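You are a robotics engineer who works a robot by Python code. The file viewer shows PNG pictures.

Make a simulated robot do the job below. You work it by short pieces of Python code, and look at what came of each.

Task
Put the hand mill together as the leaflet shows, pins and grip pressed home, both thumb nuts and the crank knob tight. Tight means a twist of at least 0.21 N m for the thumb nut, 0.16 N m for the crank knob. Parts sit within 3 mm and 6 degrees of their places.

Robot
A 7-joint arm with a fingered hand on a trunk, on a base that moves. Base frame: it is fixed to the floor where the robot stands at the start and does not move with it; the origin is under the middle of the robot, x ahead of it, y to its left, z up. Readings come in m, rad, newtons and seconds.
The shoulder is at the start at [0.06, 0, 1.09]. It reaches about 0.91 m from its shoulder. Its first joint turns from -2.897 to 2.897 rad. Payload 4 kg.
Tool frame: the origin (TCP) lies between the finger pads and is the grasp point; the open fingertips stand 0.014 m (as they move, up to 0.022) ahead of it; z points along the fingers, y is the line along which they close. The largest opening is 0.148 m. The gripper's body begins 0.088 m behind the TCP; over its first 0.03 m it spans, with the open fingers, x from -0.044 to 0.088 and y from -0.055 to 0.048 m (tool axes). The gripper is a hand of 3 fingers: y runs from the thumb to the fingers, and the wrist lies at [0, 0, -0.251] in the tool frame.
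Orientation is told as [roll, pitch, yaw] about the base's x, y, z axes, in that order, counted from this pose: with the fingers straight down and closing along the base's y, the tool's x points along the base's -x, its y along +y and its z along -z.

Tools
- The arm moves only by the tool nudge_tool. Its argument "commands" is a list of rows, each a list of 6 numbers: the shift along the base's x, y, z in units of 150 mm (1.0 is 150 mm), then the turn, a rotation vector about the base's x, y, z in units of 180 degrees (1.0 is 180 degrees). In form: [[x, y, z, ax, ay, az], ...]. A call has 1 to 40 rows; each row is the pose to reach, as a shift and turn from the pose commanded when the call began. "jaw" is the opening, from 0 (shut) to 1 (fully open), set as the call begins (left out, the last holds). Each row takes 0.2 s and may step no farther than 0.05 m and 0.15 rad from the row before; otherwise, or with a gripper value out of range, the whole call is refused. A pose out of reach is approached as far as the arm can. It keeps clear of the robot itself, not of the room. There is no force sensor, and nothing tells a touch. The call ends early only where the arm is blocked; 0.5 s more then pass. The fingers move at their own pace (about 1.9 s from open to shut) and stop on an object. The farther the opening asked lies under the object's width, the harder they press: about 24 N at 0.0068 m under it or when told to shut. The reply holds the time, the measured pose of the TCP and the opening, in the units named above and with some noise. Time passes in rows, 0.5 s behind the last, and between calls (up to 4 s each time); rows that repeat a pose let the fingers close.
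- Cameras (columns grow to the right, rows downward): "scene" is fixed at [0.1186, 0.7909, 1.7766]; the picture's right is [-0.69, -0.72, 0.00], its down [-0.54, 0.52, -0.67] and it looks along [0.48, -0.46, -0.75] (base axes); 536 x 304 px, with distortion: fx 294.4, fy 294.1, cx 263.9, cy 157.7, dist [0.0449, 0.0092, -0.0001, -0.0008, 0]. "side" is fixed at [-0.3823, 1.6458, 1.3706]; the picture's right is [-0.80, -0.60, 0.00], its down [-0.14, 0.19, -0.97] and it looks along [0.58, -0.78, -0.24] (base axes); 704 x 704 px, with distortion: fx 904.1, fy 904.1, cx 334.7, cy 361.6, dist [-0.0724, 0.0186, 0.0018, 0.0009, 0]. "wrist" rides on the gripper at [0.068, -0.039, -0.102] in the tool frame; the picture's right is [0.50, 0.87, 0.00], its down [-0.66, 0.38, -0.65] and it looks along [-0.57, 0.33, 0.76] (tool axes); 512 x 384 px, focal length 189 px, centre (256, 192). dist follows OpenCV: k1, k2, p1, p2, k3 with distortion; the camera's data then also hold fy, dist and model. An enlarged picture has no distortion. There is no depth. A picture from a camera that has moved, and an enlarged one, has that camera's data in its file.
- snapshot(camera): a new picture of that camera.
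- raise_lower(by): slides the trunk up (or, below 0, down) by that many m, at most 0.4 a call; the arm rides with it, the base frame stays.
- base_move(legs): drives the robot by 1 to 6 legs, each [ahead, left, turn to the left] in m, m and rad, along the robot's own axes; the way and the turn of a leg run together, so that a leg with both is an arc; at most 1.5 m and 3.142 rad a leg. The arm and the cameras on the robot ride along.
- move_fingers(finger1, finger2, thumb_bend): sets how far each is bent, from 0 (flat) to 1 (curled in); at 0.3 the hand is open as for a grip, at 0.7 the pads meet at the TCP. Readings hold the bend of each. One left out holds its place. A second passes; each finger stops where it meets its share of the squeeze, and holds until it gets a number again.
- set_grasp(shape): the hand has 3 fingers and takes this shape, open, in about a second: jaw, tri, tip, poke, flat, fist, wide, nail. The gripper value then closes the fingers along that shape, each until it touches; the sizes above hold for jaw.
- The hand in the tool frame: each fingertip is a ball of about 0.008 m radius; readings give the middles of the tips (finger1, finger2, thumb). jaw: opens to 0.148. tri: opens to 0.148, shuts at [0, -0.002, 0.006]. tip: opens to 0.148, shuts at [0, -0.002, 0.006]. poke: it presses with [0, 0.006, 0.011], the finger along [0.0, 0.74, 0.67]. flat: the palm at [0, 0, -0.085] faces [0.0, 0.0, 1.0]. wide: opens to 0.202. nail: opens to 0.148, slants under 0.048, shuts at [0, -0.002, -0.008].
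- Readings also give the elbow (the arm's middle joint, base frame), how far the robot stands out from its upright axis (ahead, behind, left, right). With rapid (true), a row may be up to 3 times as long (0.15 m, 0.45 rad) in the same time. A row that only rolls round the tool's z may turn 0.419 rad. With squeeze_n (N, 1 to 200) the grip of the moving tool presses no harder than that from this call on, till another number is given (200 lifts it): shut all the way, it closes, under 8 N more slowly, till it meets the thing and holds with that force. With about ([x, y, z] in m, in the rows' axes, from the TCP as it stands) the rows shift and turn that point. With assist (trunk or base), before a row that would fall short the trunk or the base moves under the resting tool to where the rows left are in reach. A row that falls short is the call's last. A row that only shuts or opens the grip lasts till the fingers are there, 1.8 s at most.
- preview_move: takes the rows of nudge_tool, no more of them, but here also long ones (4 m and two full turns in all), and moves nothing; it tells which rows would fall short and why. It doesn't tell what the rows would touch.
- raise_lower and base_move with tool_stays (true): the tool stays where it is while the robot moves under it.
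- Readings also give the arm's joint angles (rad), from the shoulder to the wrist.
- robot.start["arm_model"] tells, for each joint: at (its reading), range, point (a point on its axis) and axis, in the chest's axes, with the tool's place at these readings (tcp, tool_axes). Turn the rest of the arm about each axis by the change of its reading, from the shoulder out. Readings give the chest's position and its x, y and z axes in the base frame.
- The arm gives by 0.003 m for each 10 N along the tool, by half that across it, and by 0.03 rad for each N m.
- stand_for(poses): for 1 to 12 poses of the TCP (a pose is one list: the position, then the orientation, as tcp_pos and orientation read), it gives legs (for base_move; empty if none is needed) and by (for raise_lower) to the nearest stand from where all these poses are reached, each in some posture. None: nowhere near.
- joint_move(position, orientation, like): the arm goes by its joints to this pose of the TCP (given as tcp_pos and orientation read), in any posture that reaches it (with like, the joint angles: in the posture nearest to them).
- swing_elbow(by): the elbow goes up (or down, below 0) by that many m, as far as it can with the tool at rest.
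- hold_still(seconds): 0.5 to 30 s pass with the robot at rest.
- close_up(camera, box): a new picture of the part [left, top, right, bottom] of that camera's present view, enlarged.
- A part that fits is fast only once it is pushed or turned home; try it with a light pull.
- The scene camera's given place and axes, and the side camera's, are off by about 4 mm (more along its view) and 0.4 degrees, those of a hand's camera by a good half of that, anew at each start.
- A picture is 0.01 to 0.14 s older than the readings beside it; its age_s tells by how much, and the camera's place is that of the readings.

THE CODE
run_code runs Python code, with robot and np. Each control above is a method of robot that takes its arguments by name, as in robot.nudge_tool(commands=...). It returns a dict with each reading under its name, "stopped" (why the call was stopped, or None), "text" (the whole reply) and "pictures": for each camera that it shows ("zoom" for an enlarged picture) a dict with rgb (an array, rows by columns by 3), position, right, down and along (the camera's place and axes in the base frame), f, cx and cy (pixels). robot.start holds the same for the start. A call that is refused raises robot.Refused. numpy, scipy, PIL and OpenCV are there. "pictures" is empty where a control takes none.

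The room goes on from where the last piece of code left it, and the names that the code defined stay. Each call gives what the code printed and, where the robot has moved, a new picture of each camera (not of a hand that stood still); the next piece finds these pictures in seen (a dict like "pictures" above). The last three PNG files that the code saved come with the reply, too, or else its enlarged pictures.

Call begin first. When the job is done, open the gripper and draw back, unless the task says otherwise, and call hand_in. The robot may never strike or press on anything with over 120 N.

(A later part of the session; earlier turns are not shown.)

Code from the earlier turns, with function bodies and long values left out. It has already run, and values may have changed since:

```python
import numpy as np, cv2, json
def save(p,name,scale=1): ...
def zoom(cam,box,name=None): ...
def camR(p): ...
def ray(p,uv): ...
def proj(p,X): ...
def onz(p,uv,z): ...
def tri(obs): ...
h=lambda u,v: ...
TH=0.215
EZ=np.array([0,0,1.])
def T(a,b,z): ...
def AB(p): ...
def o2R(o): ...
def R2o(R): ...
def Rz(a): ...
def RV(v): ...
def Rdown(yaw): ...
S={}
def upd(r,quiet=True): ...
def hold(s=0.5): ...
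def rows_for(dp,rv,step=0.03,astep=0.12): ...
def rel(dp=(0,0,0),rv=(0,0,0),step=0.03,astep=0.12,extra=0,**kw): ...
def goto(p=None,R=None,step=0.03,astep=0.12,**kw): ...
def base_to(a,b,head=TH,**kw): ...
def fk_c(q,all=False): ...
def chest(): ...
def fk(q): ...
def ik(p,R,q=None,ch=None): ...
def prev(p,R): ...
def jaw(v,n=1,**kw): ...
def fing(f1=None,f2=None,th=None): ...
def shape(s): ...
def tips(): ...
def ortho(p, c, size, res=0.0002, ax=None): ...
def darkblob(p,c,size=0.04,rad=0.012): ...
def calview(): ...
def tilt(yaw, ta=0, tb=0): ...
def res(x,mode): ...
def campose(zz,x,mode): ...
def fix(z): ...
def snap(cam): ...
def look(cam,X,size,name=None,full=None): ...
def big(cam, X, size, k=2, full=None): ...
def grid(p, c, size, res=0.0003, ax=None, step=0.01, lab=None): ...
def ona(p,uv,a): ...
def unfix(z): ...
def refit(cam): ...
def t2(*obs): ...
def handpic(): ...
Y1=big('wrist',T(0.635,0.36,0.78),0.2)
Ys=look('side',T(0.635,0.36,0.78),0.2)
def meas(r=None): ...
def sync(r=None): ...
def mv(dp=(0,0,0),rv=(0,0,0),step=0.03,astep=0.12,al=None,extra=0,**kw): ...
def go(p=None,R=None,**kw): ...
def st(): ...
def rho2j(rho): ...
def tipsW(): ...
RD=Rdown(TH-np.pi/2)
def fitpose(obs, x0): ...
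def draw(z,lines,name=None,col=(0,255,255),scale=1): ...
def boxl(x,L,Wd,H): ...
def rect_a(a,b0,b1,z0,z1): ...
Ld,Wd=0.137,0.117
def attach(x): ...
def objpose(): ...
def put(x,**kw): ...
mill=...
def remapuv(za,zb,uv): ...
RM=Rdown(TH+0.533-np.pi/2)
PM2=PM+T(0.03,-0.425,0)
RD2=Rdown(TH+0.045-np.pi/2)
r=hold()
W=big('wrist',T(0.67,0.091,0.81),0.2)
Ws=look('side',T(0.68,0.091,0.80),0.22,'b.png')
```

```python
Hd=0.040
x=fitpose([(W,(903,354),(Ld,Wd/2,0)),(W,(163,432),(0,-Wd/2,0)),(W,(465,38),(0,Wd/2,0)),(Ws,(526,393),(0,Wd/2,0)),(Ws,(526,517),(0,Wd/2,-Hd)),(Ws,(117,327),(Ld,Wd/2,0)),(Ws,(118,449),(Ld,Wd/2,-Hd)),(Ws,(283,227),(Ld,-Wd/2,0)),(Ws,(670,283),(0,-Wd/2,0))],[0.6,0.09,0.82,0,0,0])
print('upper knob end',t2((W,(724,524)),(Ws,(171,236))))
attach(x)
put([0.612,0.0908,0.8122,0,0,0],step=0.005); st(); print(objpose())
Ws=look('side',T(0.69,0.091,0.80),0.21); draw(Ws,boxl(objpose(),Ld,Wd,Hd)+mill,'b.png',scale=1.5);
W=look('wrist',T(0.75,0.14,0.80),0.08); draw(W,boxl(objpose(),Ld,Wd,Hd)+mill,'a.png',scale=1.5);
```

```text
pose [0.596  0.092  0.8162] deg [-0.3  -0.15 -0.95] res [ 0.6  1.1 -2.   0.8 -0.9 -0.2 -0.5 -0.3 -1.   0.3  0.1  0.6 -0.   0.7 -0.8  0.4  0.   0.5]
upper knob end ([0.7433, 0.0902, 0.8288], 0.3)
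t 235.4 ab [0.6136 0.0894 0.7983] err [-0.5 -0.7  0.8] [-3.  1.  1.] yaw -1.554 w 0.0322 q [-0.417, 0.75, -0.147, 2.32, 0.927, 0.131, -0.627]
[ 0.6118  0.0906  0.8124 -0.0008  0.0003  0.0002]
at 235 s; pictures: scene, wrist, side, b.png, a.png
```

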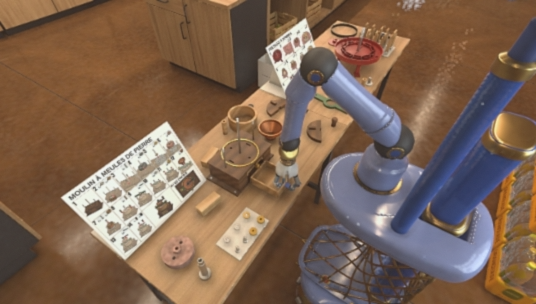

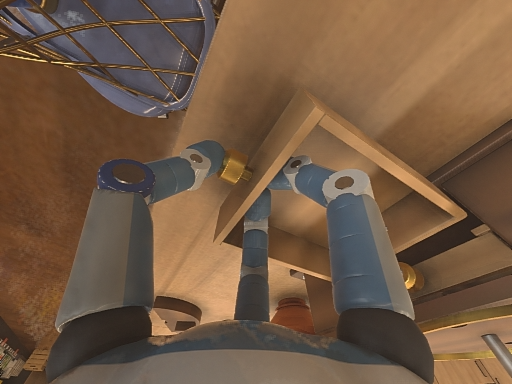

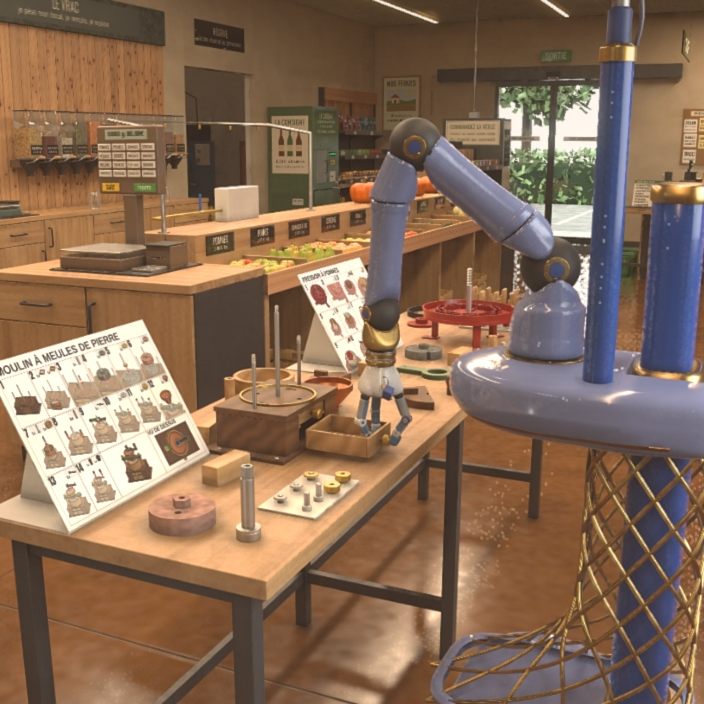

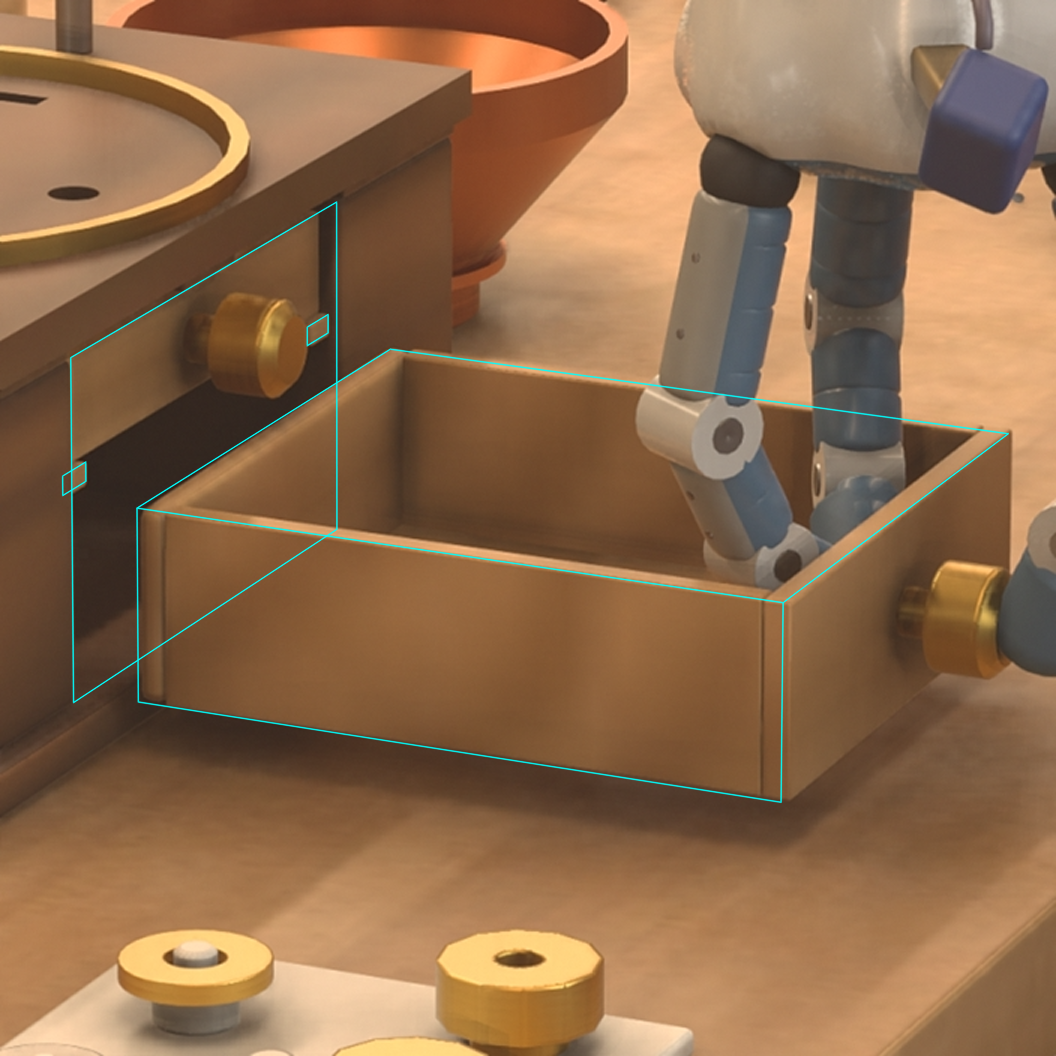

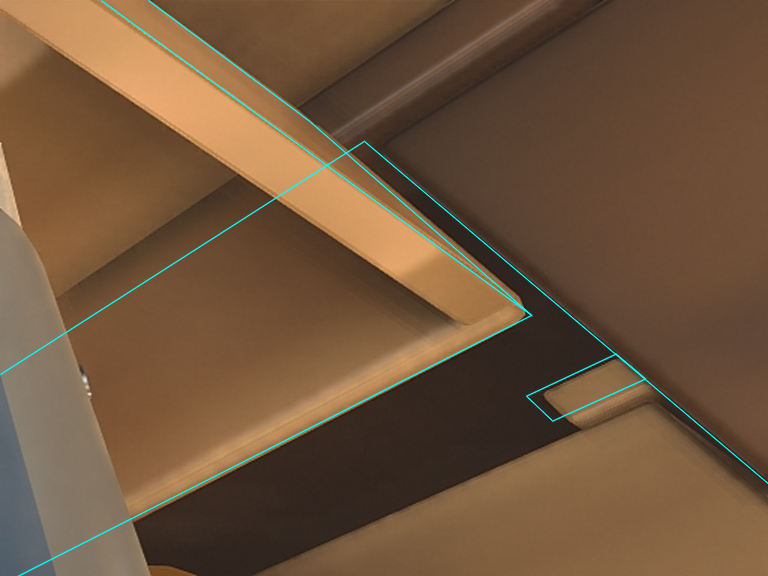

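```python
for a in (0.62,0.627,0.635,0.65,0.675,0.70):
    r=put([a,0.0908,0.8113,0,0,0],step=0.004); st(); print(tips().ravel())
    if r['stopped'] or abs(S['err'][0])>2.2: break
Ws=look('side',T(0.73,0.091,0.81),0.18); draw(Ws,boxl(objpose(),Ld,Wd,Hd)+mill,'b.png',scale=1.0);
```

```text
t 236.2 ab [0.6228 0.0895 0.7964] err [ 0.7 -0.6 -0.2] [-3.  2.  1.] yaw -1.553 w 0.0322 q [-0.438, 0.763, -0.178, 2.29, 0.913, 0.161, -0.611]
[ 0.0088  0.0099  0.0019 -0.01    0.0105  0.0019  0.     -0.0279  0.0061]
t 236.9 ab [0.6285 0.0898 0.797 ] err [-0.6 -0.3  0.4] [-2.  1.  0.] yaw -1.554 w 0.0322 q [-0.452, 0.77, -0.199, 2.271, 0.902, 0.182, -0.599]
[ 0.0088  0.0099  0.0019 -0.01    0.0105  0.0019  0.     -0.0279  0.0061]
t 237.8 ab [0.6362 0.0907 0.7969] err [-0.9  0.6  0.3] [ 3. -2. -1.] yaw -1.555 w 0.0322 q [-0.456, 0.777, -0.211, 2.248, 0.895, 0.199, -0.593]
[ 0.0088  0.0099  0.0019 -0.01    0.0105  0.0019  0.     -0.0279  0.0061]
t 239.0 ab [0.6523 0.0902 0.7976] err [0.2 0.1 1. ] [ 4. -1. -1.] yaw -1.556 w 0.0322 q [-0.482, 0.798, -0.257, 2.194, 0.867, 0.251, -0.564]
[ 0.0088  0.0099  0.0019 -0.01    0.0105  0.0019  0.     -0.0279  0.0061]
t 240.9 ab [0.6772 0.0895 0.796 ] err [ 0.1 -0.6 -0.7] [ 3. -4. -1.] yaw -1.556 w 0.0323 q [-0.503, 0.833, -0.311, 2.11, 0.829, 0.321, -0.525]
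[ 0.0088  0.0099  0.0019 -0.01    0.0105  0.0019  0.     -0.0279  0.0061]
t 242.7 ab [0.7021 0.0899 0.7973] err [ 0.  -0.2  0.7] [ 3. -4. -0.] yaw -1.555 w 0.0323 q [-0.518, 0.869, -0.354, 2.018, 0.792, 0.393, -0.48]
[ 0.0088  0.0099  0.0019 -0.01    0.0105  0.0019  0.     -0.0279  0.0061]
at 243 s; pictures: scene, wrist, side, b.png
```

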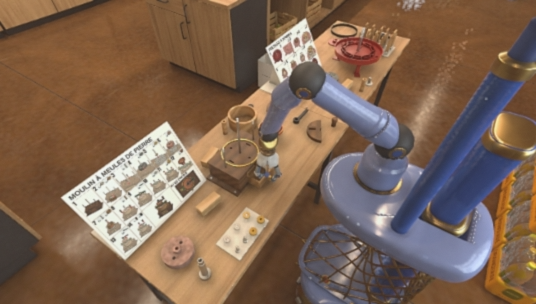

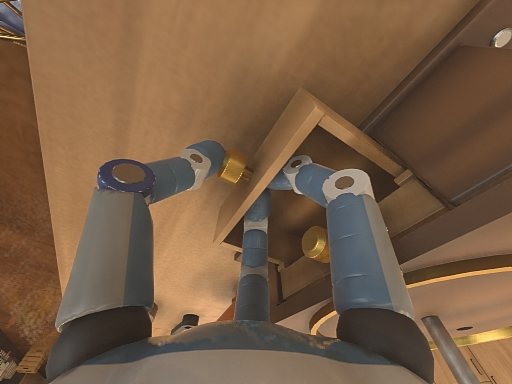

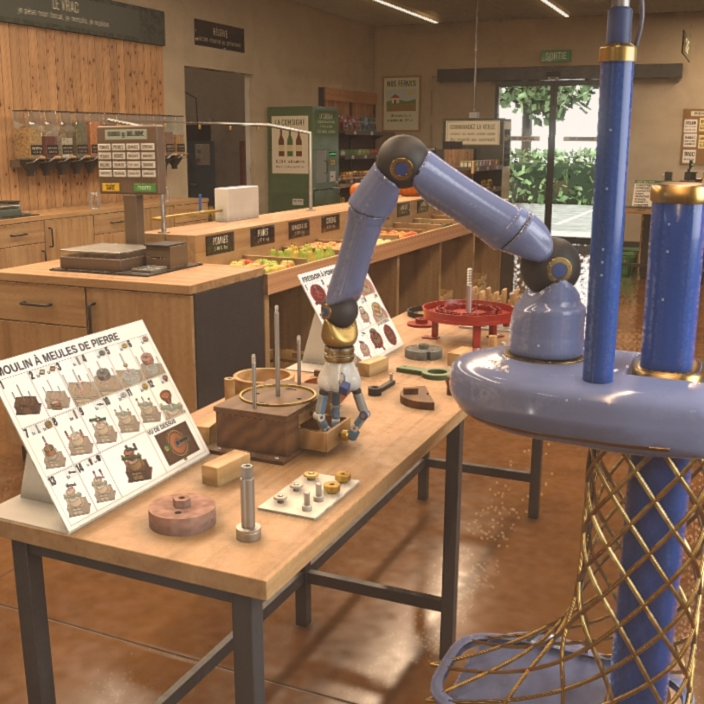

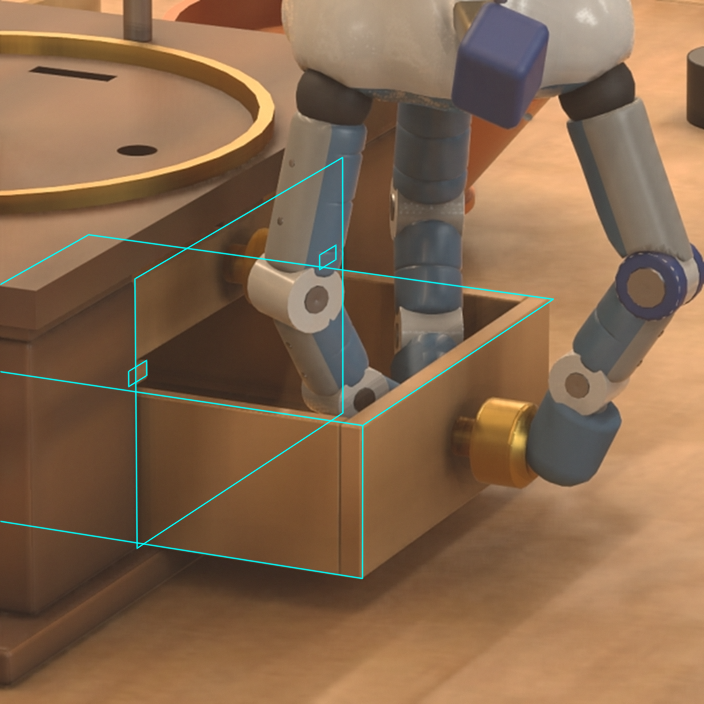

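```python
jaw(rho2j(0.034)); print(tips().ravel())
mv((0,0,0.045),step=0.008); st()
go(T(0.655,0.0908,0.845),RD); jaw(0,squeeze_n=8)
RP=tilt(-np.pi/2,0.35)
go(T(0.655,0.0908,0.83),RP); go(T(0.655,0.0908,0.796),RP,step=0.01); st()
for a in (0.685,0.71,0.725,0.728,0.731,0.733,0.735):
    r=go(T(a,0.0908,0.796),RP,step=0.004,al=0 if a>0.72 else 0.3); st(); print(tips().ravel())
    if r['stopped'] or (a>0.72 and S['err'][0]<-2.0): break
Ws=look('side',T(0.75,0.091,0.81),0.14); draw(Ws,mill,'b.png',scale=1.2);
```

```text
[ 0.0293  0.0173  0.006  -0.0296  0.0169  0.0055  0.0006 -0.0339  0.006 ]
t 245.8 ab [0.7027 0.0891 0.8425] err [ 0.6 -0.9  0.7] [-4.  4. -2.] yaw -1.556 w 0.0527 q [-0.597, 0.763, -0.456, 2.046, 0.707, 0.496, -0.4]
t 251.4 ab [0.6549 0.0902 0.7965] err [-0.1 -0.6  0.5] [ 1.  2. -1.] yaw -1.572 w 0.0001 q [0.033, 0.831, 0.361, 2.438, 0.651, -0.548, -0.459]
t 253.5 ab [0.6842 0.0895 0.7953] err [-0.8 -1.3 -0.7] [ 1.  3. -1.] yaw -1.572 w 0.0001 q [0.005, 0.829, 0.311, 2.346, 0.688, -0.457, -0.515]
[ 0.0057  0.0019  0.0054 -0.005   0.0027  0.007  -0.0001 -0.0077  0.0062]
t 255.3 ab [0.7097 0.0908 0.7959] err [-0.3  0.  -0.1] [ 1.  2. -2.] yaw -1.573 w 0.0001 q [-0.031, 0.829, 0.26, 2.265, 0.731, -0.379, -0.56]
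[ 0.0057  0.0019  0.0054 -0.005   0.0027  0.007  -0.0001 -0.0077  0.0062]
t 256.5 ab [0.726  0.0912 0.7958] err [ 1.   0.4 -0.2] [ 1.  2. -1.] yaw -1.572 w 0.0001 q [-0.056, 0.833, 0.223, 2.217, 0.757, -0.33, -0.586]
[ 0.0057  0.0019  0.0054 -0.005   0.0027  0.007  -0.0001 -0.0077  0.0062]
t 257.2 ab [0.7279 0.0909 0.796 ] err [-0.1  0.1  0. ] [ 1.  2. -2.] yaw -1.572 w 0.0001 q [-0.061, 0.834, 0.218, 2.208, 0.763, -0.323, -0.59]
[ 0.0057  0.0019  0.0054 -0.005   0.0027  0.007  -0.0001 -0.0077  0.0062]
t 257.8 ab [0.7308 0.0907 0.7956] err [-0.2 -0.1 -0.4] [ 2.  2. -2.] yaw -1.572 w 0.0001 q [-0.07, 0.833, 0.208, 2.197, 0.771, -0.311, -0.597]
[ 0.0057  0.0019  0.0054 -0.0052  0.0023  0.0064 -0.0001 -0.0077  0.0062]
t 258.5 ab [0.7317 0.0908 0.7961] err [-1.3 -0.   0.1] [2. 3. 1.] yaw -1.57 w 0.0001 q [-0.07, 0.833, 0.204, 2.196, 0.77, -0.305, -0.599]
[ 0.0064  0.0021  0.0063 -0.0046  0.0017  0.006  -0.0001 -0.0077  0.0062]
t 259.0 ab [0.7324 0.0904 0.7952] err [-2.6 -0.4 -0.8] [2. 5. 1.] yaw -1.57 w 0.0001 q [-0.075, 0.833, 0.199, 2.189, 0.777, -0.298, -0.602]
[ 0.0061  0.0013  0.0061 -0.0053  0.001   0.0063  0.     -0.0085  0.0054]
at 259 s; pictures: scene, wrist, side, b.png
```

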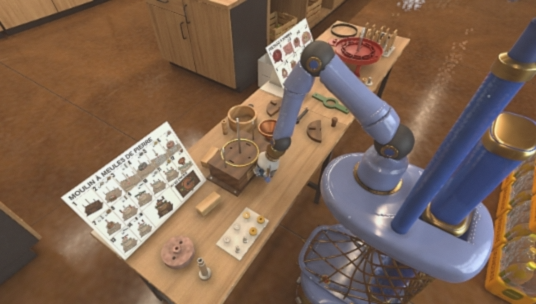

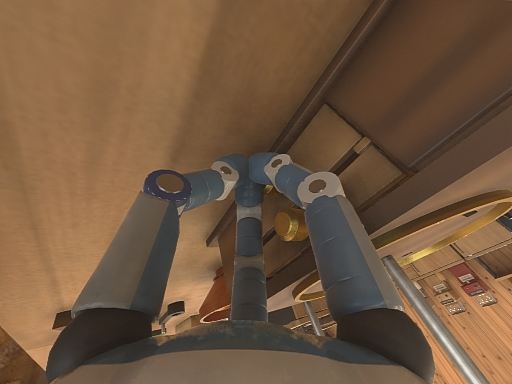

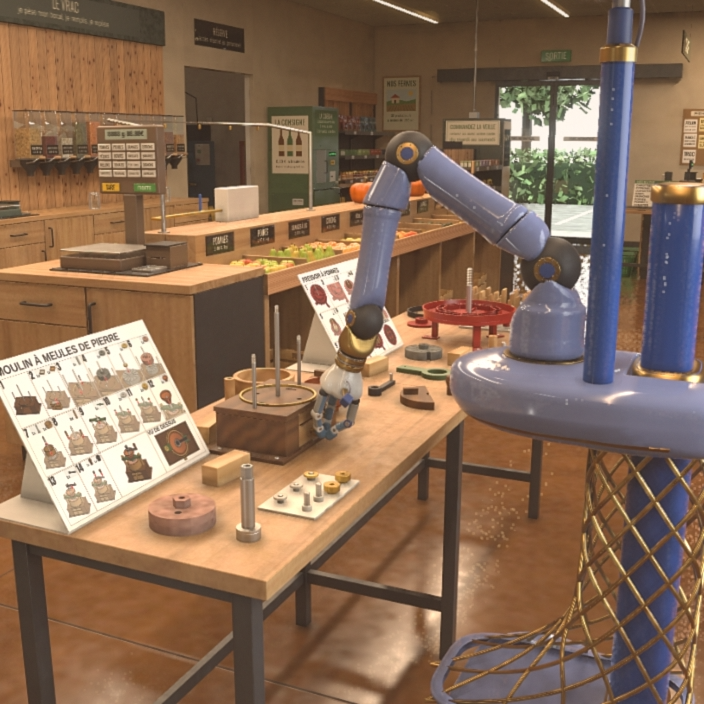

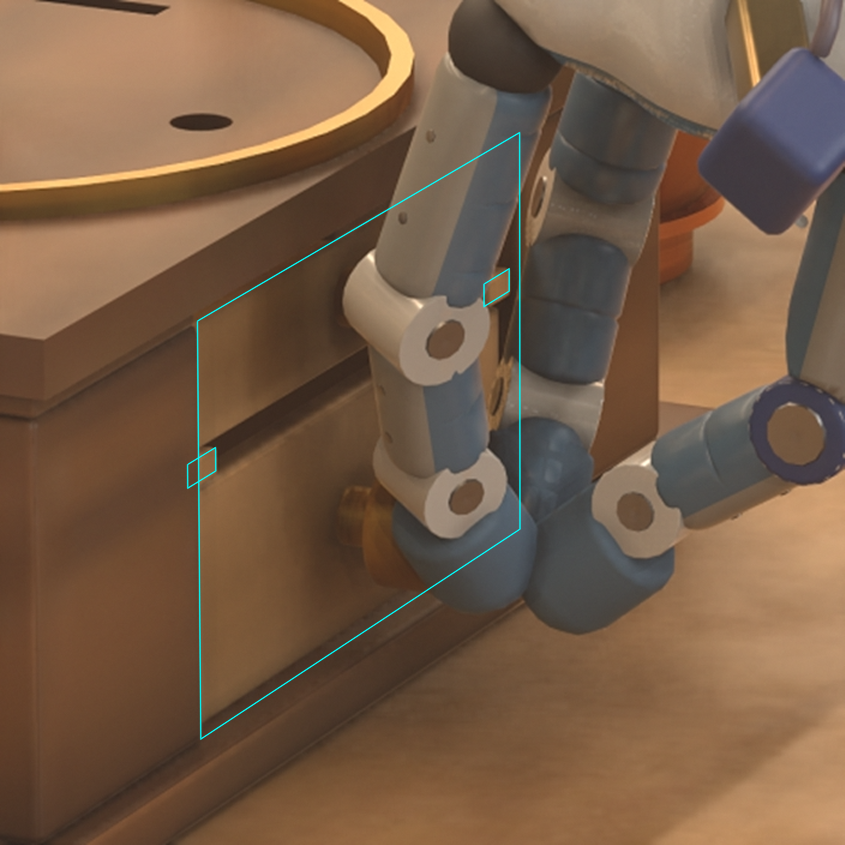

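```python
go(T(0.71,0.0908,0.796),RP,step=0.01); go(T(0.715,0.0908,0.834),RP,step=0.015)
for a in (0.726,0.729,0.731,0.733,0.735):
    r=go(T(a,0.0908,0.834),RP,step=0.004,al=0); st()
    if r['stopped'] or (S['err'][0]<-2.0): break
go(T(0.69,0.0908,0.84),RP,step=0.01); go(T(0.68,0.09,0.90),RD); jaw(1)
go(T(0.73,0.13,0.91),Rdown(TH-np.pi/2-0.6)); st()
W=look('wrist',T(0.75,0.0908,0.81),0.1,'a.png')
Ws=look('side',T(0.75,0.091,0.81),0.12,'b.png')
save(np.hstack([grid(W,T(0.75,0.0908,0.829),0.06,0.00015),grid(W,T(0.75,0.0908,0.791),0.06,0.00015)]),'c.png')
```

```text
t 261.9 ab [0.7257 0.0902 0.8333] err [-0.3 -0.6 -0.7] [ 1.  3. -1.] yaw -1.571 w 0.0001 q [-0.117, 0.705, 0.159, 2.25, 0.871, -0.232, -0.663]
t 262.4 ab [0.73   0.091  0.8337] err [ 1.   0.2 -0.3] [2. 3. 0.] yaw -1.57 w 0.0001 q [-0.129, 0.705, 0.143, 2.238, 0.88, -0.216, -0.672]
t 263.0 ab [0.7306 0.0901 0.8339] err [-0.4 -0.7 -0.1] [ 2.  3. -0.] yaw -1.571 w 0.0001 q [-0.133, 0.707, 0.138, 2.234, 0.883, -0.213, -0.674]
t 263.5 ab [0.7322 0.0914 0.8345] err [-0.8  0.6  0.5] [ 2.  4. -2.] yaw -1.573 w 0.0001 q [-0.143, 0.709, 0.127, 2.225, 0.892, -0.202, -0.679]
t 263.9 ab [0.7328 0.0901 0.8341] err [-2.2 -0.7  0.1] [ 2.  5. -1.] yaw -1.571 w 0.0001 q [-0.147, 0.709, 0.12, 2.222, 0.895, -0.197, -0.682]
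t 269.5 ab [0.7302 0.1291 0.9109] err [ 0.2 -0.9  0.9] [-4.  6. -2.] yaw -2.173 w 0.1471 q [-0.965, 0.817, -0.881, 1.909, 0.845, 0.85, 0.23]
at 269 s; pictures: scene, wrist, side, a.png, b.png, c.png
```

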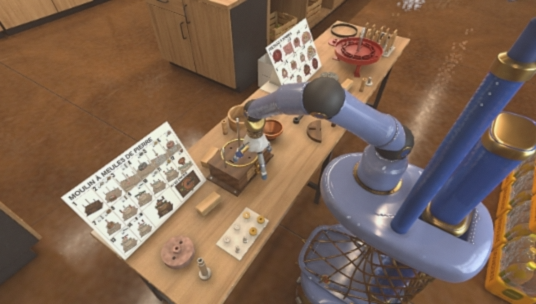

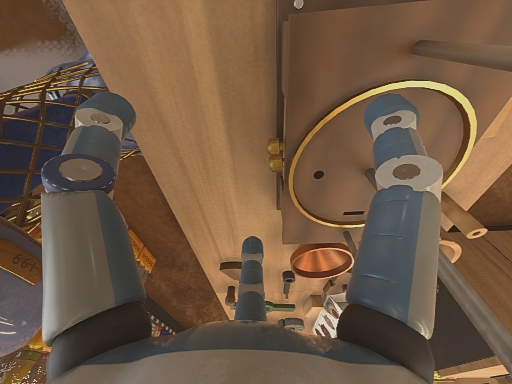

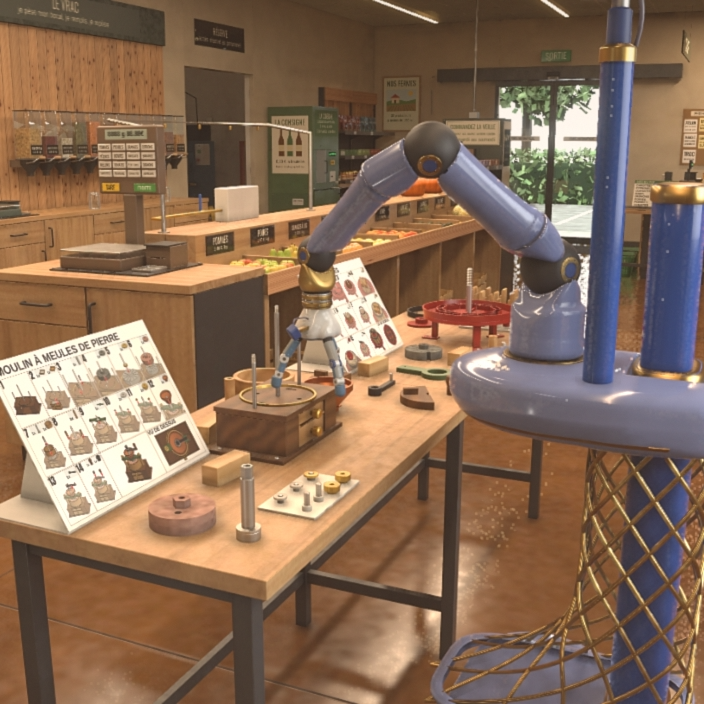

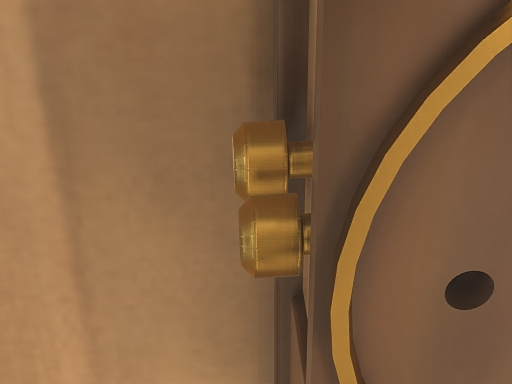

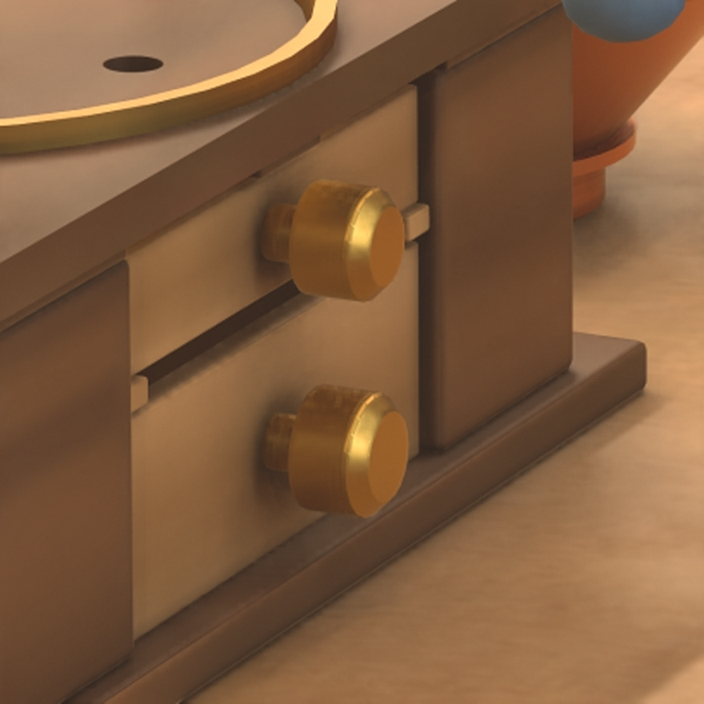

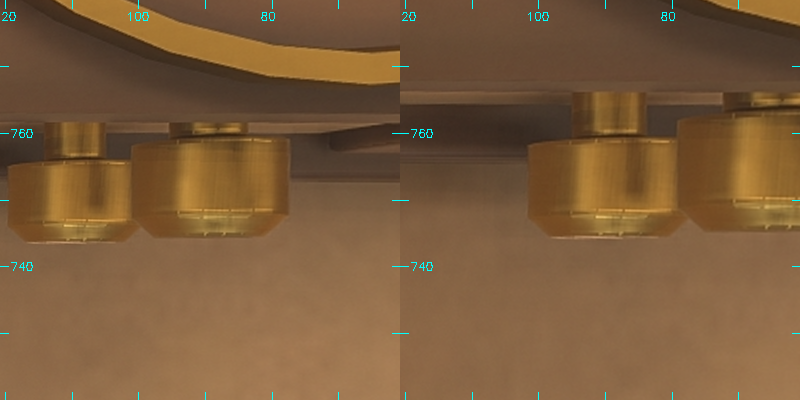

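```python
go(T(0.66,0.13,0.91)); jaw(rho2j(0.060)); go(T(0.66,0.0,0.89),RM); go(T(0.67,-0.2864,0.87),RM)
go(PM2+[0,0,0.04],RM); st()
W=look('wrist',T(0.67,-0.3,0.781),0.2); save(grid(W,T(0.67,-0.3,0.781),0.18,0.0004),'a.png')
go(PM2+[0,0,0.01],RM,step=0.01); go(PM2,RM,step=0.008); st(); print(AB(tipsW()))
```

```text
t 277.7 ab [ 0.6894 -0.2863  0.819 ] err [0.4 0.1 1. ] [-4.  3.  1.] yaw -1.036 w 0.1041 q [0.269, 0.958, -0.506, 1.74, 0.717, 0.637, -1.721]
t 279.6 ab [ 0.6895 -0.2881  0.7764] err [ 0.5 -1.7 -1.6] [ 0. -4. -0.] yaw -1.038 w 0.1041 q [0.325, 1.042, -0.436, 1.705, 0.754, 0.565, -1.756]
[[ 0.6893 -0.2282  0.7704]
 [ 0.7414 -0.3183  0.7711]
 [ 0.6378 -0.3186  0.7699]]
at 280 s; pictures: scene, wrist, side, a.png
```

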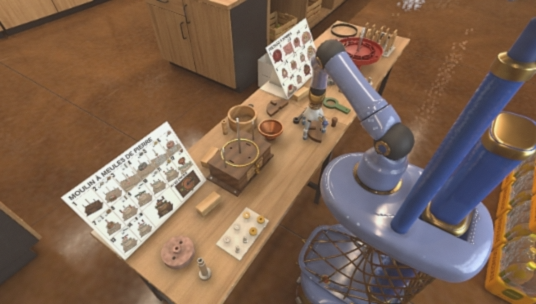

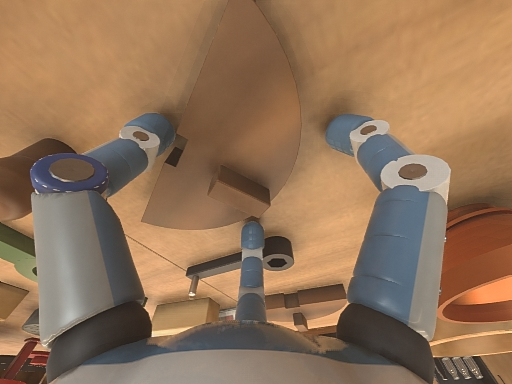

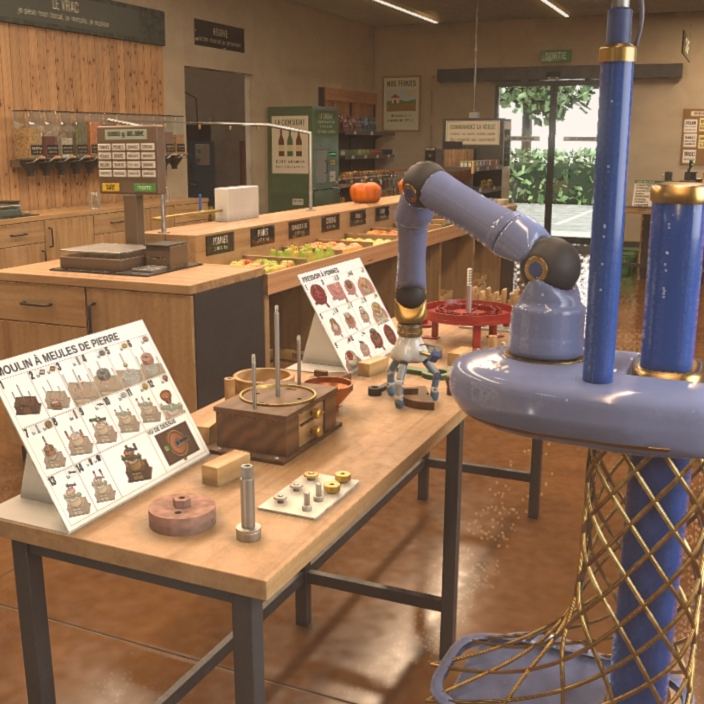

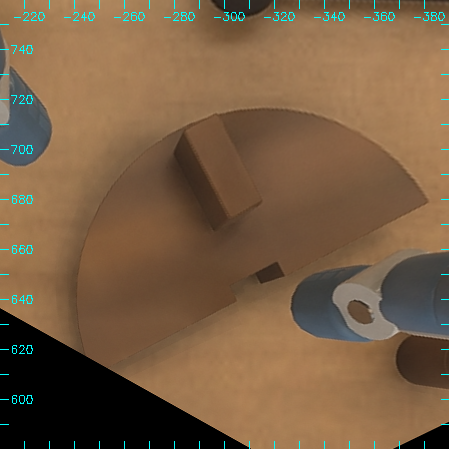

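```python
jaw(0,squeeze_n=14); hold(); print(S['grip_width'],tips().ravel())
G=S['cp'].copy()
mv((0,0,0.04),step=0.008); 
PB=G+T(-0.0205,0.432,0)
go(G+T(-0.025,0,0.045),RM); go(PB+T(-0.005,0,0.045),RM,step=0.025); go(PB+[0,0,0.01],RM,step=0.01); go(PB+[0,0,-0.0005],RM,step=0.003); st(); print(tips().ravel())
jaw(rho2j(0.060)); mv((0,0,0.06),step=0.012); go(T(0.65,0.15,0.88),Rdown(TH-0.52)); jaw(1); st()
W=look('wrist',T(0.64,0.12,0.781),0.2); save(grid(W,T(0.64,0.12,0.781),0.18,0.0004),'a.png')
```

```text
0.0705 [ 0.0258  0.0183  0.0054 -0.0275  0.0185  0.0048  0.     -0.053   0.0061]
t 291.2 ab [0.6695 0.1438 0.7766] err [ 0.9 -1.3 -0.4] [ 4. -1. -2.] yaw -1.039 w 0.072 q [-0.681, 0.906, -0.346, 2.059, 0.949, 0.339, -0.988]
[ 0.0267  0.015   0.0036 -0.0274  0.0163  0.0048  0.0005 -0.0553  0.0067]
t 296.7 ab [0.6505 0.1508 0.8804] err [0.5 0.8 0.4] [ 1. -1. -3.] yaw -0.523 w 0.1474 q [-0.84, 0.616, -0.494, 2.175, 0.621, 0.49, -1.183]
at 297 s; pictures: scene, wrist, side, a.png
```

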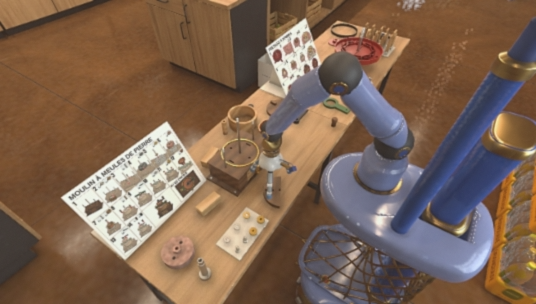

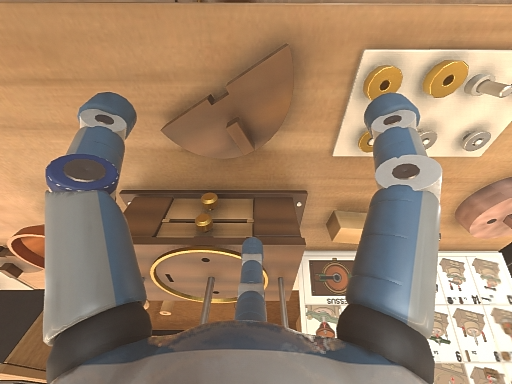

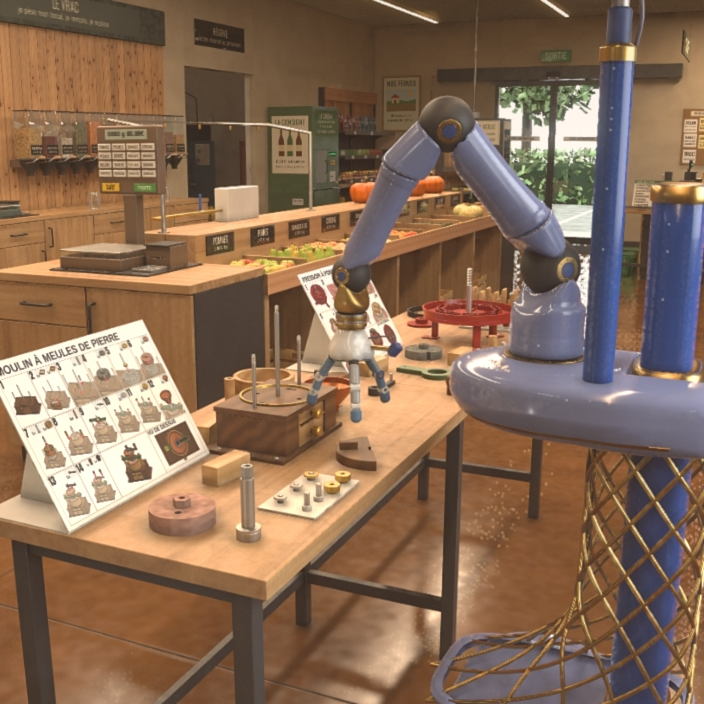

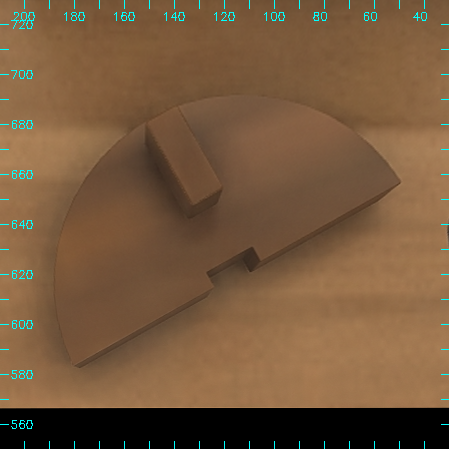

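```python
def vplane(z,c):
    d=np.array(c)-z['position']; d[2]=0; D=np.linalg.norm(d); d/=D; e=np.array([d[1],-d[0],0]); return e,d,D   # e = to the right as seen
def lat(z,c,z0,z1,r,tol=0.003,wtol=0.0008,res=0.0001):
    c=np.array([c[0],c[1],(z0+z1)/2]); e,d,D=vplane(z,c); rr=r/np.sqrt(1-(r/D)**2)
    im,X=ortho(z,c,(2*(rr+tol+wtol+0.001),max(z1-z0,0.0003)),res,(e,-EZ))
    pr=im.astype(np.float32).mean(0); from scipy.ndimage import gaussian_filter1d as gf
    g=np.linalg.norm(gf(pr,1.5,axis=0,order=1),axis=1); x=(X[0]-c)@e
    G=np.sqrt(g[:,None]*g[None,:]); w=(x[None,:]-x[:,None])/2; m=(x[None,:]+x[:,None])/2
    G[(abs(w-rr)>wtol)|(abs(m)>tol)]=0; i,j=np.unravel_index(G.argmax(),G.shape)
    def sub(i):
        if 0<i<len(g)-1 and (g[i-1]-2*g[i]+g[i+1])<0: return x[i]+res*np.clip(0.5*(g[i-1]-g[i+1])/(g[i-1]-2*g[i]+g[i+1]),-1,1)
        return x[i]
    xl,xr=sub(i),sub(j)
    return dict(e=e,off=(xl+xr)/2,r=(xr-xl)/2*r/rr,c=c,xl=xl,xr=xr,z0=z0,z1=z1,q=G.max(),val=c@e+(xl+xr)/2)
def strip(z,c,zlo,zhi,w,marks=(),res=0.00015):
    c=np.array([c[0],c[1],(zlo+zhi)/2]); e,d,D=vplane(z,c)
    im=grid(z,c,(w,zhi-zlo),res,(e,-EZ),step=0.005); ny,nx=im.shape[:2]; im[:24,:]=ortho(z,c,(w,zhi-zlo),res,(e,-EZ))[0][:24]
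    cv2.line(im,(nx//2,0),(nx//2,12),(255,0,0),1); cv2.line(im,(nx//2,ny-12),(nx//2,ny),(255,0,0),1)
    for m in marks:
        for x in (m['xl'],m['xr']):
            u=((m['c']+x*m['e']-c)@e)/res+(nx-1)/2
            cv2.line(im,(int(round(u*16)),int(16*((c[2]-m['z1'])/res+ny/2))),(int(round(u*16)),int(16*((c[2]-m['z0'])/res+ny/2))),(0,255,0),1,cv2.LINE_AA,4)
    return im
def solve2(ms):
    A=np.array([m['e'][:2] for m in ms]); b=np.array([m['val'] for m in ms]); p=np.linalg.lstsq(A,b,rcond=None)[0]
    return np.array([p[0],p[1],np.mean([m['c'][2] for m in ms])])
def hs(ims):
    H=max(i.shape[0] for i in ims); return np.hstack([np.pad(i,((0,H-i.shape[0]),(0,4),(0,0))) for i in ims])
Ys=fix(unfix(Ys))
for n,a,b in [('pin1',(552,329),(404,316)),('pin2',(747,330),(333,371)),('nutA',(146,297),(553,256)),('nutB',(376,281),(487,321)),('brass',(258,500),(359,251)),('w1',(464,503),(267,318)),('w2',(673,504),(170,389))]: print(n,t2((Y1,a),(Ys,b)))
go(T(0.62,0.25,0.90),Rdown(TH-0.3)); jaw(rho2j(0.04)); go(T(0.615,0.385,0.86),Rdown(TH)); st()
Y2=big('wrist',T(0.635,0.375,0.785),0.13); save(Y2,'a.png')
```

```text
pin1 ([0.6129, 0.3705, 0.7985], 0.2)
pin2 ([0.6128, 0.4155, 0.7984], 0.2)
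nutA ([0.6113, 0.2718, 0.7828], 0.1)
nutB ([0.607, 0.3282, 0.7829], 0.4)
brass ([0.6687, 0.2856, 0.7798], 0.0)
w1 ([0.6694, 0.345, 0.7795], 0.2)
w2 ([0.669, 0.4055, 0.7799], 0.3)
t 301.6 ab [0.6132 0.3872 0.8592] err [-1.8  2.2 -0.8] [ 1.  3. -2.] yaw -0.002 w 0.0634 q [-1.19, 0.864, -0.398, 1.688, 0.485, 0.693, -1.028]
at 302 s; pictures: scene, wrist, side, a.png
```

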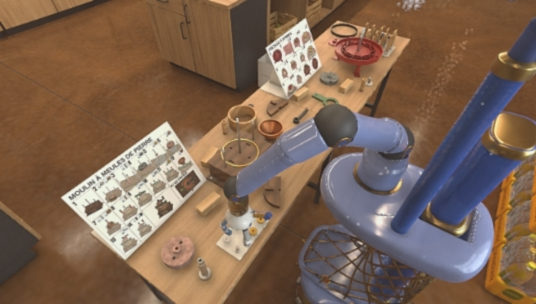

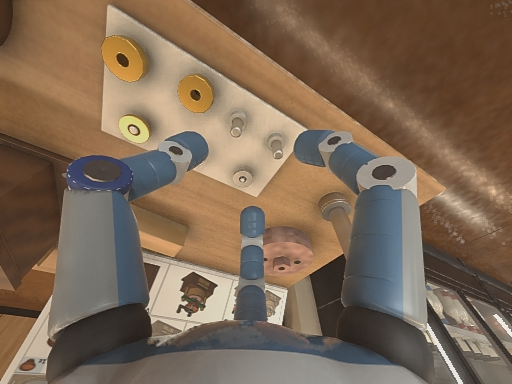

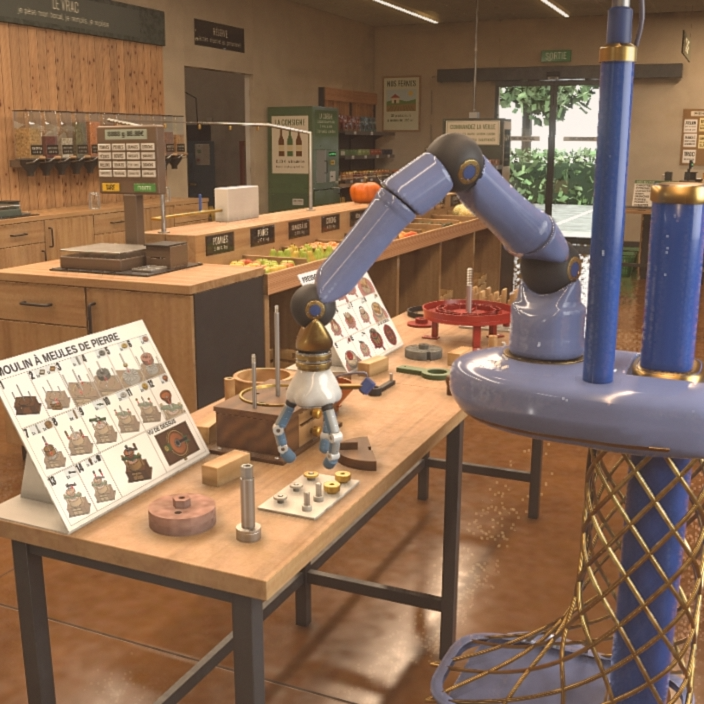

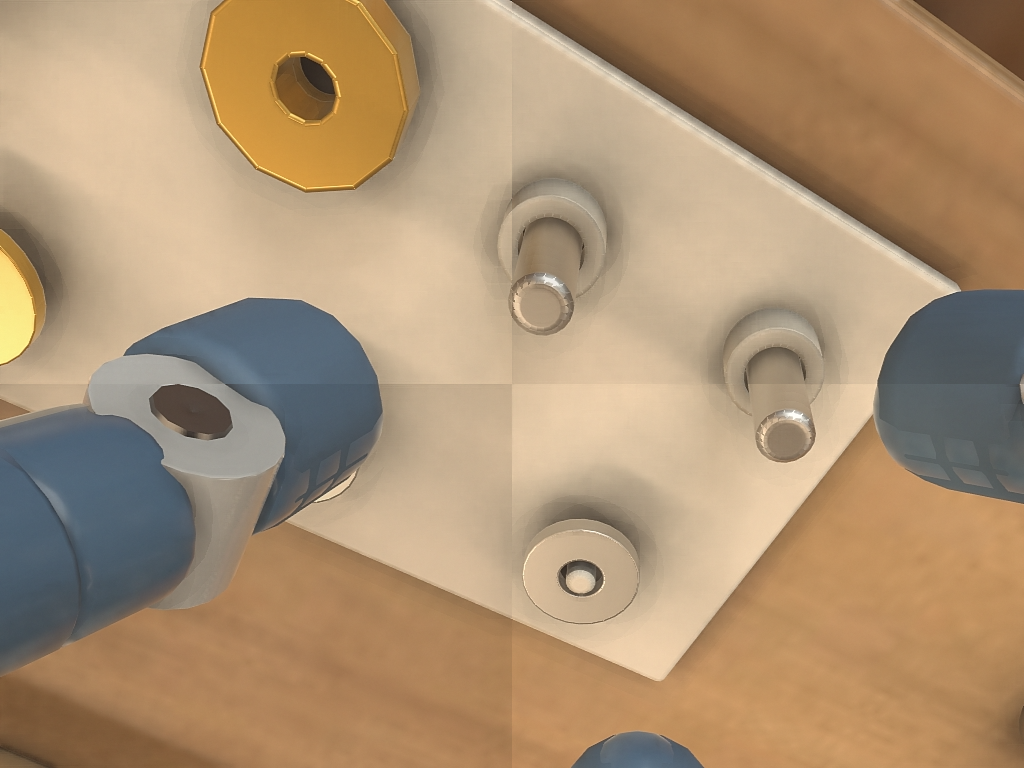

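```python
print(AB(onz(Y2,(787,438),0.7985)),AB(onz(Y2,(541,305),0.7985)),t2((Y1,(747,330)),(Y2,(787,438))),t2((Y1,(673,504)),(Y2,(580,581))))
PIN2=T(0.6128,0.4155,0.7985)
RPIN=tilt(0,0.052)
def tcp_for(c,R,zt=0.006): return np.array(c)-R@np.array([0,0,zt])
jaw(rho2j(0.022)); 
g=tcp_for(PIN2-[0,0,0.0055],RPIN)
go(g+[0,0,0.025],RPIN); go(g+[0,0,0.012],RPIN); st(); go(g,RPIN,step=0.006); st(); print(tips().ravel())
W=look('wrist',PIN2,0.06,'a.png'); Ws=look('side',PIN2,0.08,'b.png')
print(AB(tipsW()).mean(0))
```

```text
[0.614  0.4163 0.7985] [0.6138 0.3709 0.7985] ([0.6115, 0.4143, 0.8037], 0.3) ([0.6672, 0.4047, 0.7842], 0.3)
t 304.8 ab [0.6126 0.4153 0.8099] err [ 0.2 -0.2 -1. ] [-4.  2. -2.] yaw -0.001 w 0.0274 q [-1.227, 1.002, -0.382, 1.592, 0.489, 0.616, -0.956]
t 305.6 ab [0.6138 0.416  0.7981] err [ 1.3  0.5 -0.9] [-4.  1. -1.] yaw -0.001 w 0.0274 q [-1.218, 1.026, -0.37, 1.58, 0.492, 0.6, -0.956]
[ 0.0188  0.0101  0.0054 -0.0184  0.0111  0.0065 -0.0009 -0.0217  0.0058]
[0.6143 0.4158 0.7923]
at 306 s; pictures: scene, wrist, side, a.png, b.png
```

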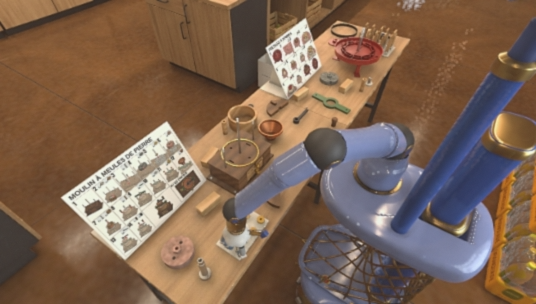

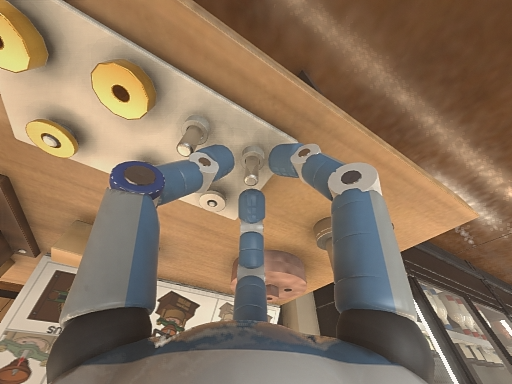

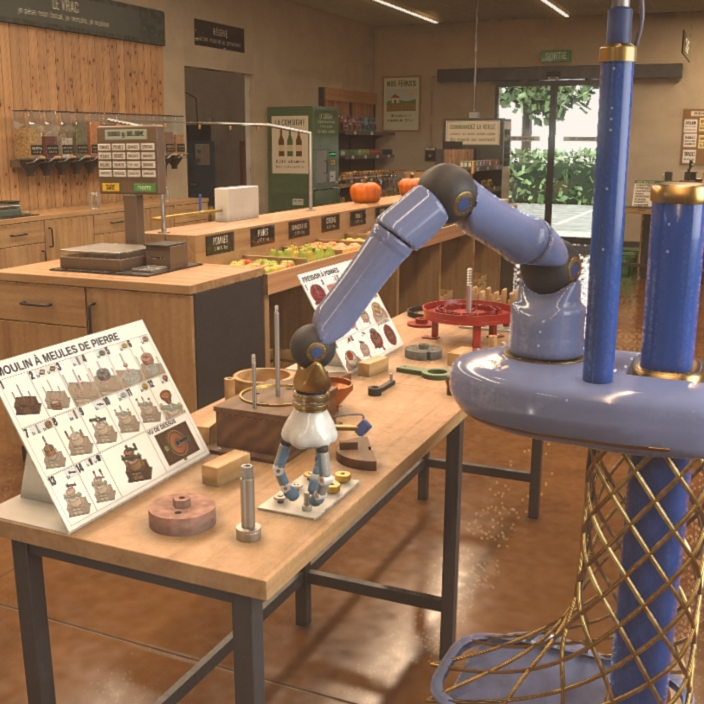

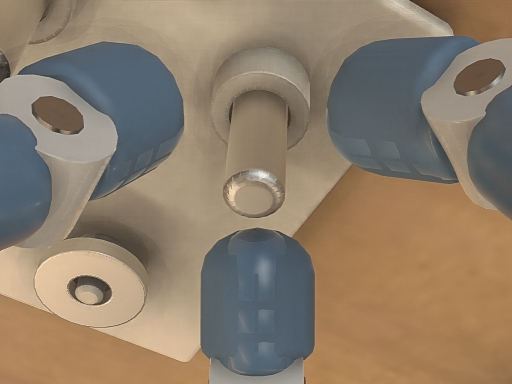

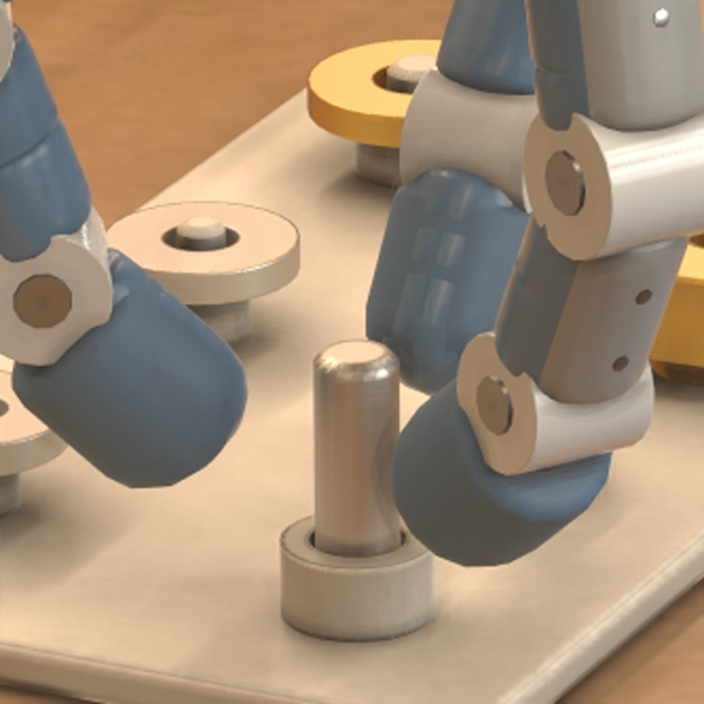

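```python
jaw(0,squeeze_n=12); hold(); print(S['grip_width'],tips().ravel())
mv((0,0,0.016),step=0.003); mv((0,0,0.02),step=0.01); st(); print(tips().ravel())
c=tipsW().mean(0)
W=look('wrist',c-[0,0,0.01],0.05,'a.png'); Ws=look('side',c-[0,0,0.01],0.07,'b.png')
save(hs([strip(W,c,c[2]-0.04,c[2]+0.012,0.04,res=0.0001),strip(Ws,c,c[2]-0.04,c[2]+0.012,0.04,res=0.0001)]),'c.png')
```

```text
0.0062 [ 0.0102  0.006   0.0047 -0.0087  0.0047  0.0061  0.0004 -0.01    0.005 ]
t 309.8 ab [0.6135 0.4145 0.8357] err [ 0.4 -0.9  0.5] [-2.  0. -0.] yaw -0.0 w 0.0063 q [-1.244, 0.948, -0.408, 1.613, 0.478, 0.653, -0.953]
[ 0.0102  0.006   0.0047 -0.0087  0.0047  0.0061  0.0004 -0.01    0.005 ]
at 310 s; pictures: scene, wrist, side, a.png, b.png, c.png
```

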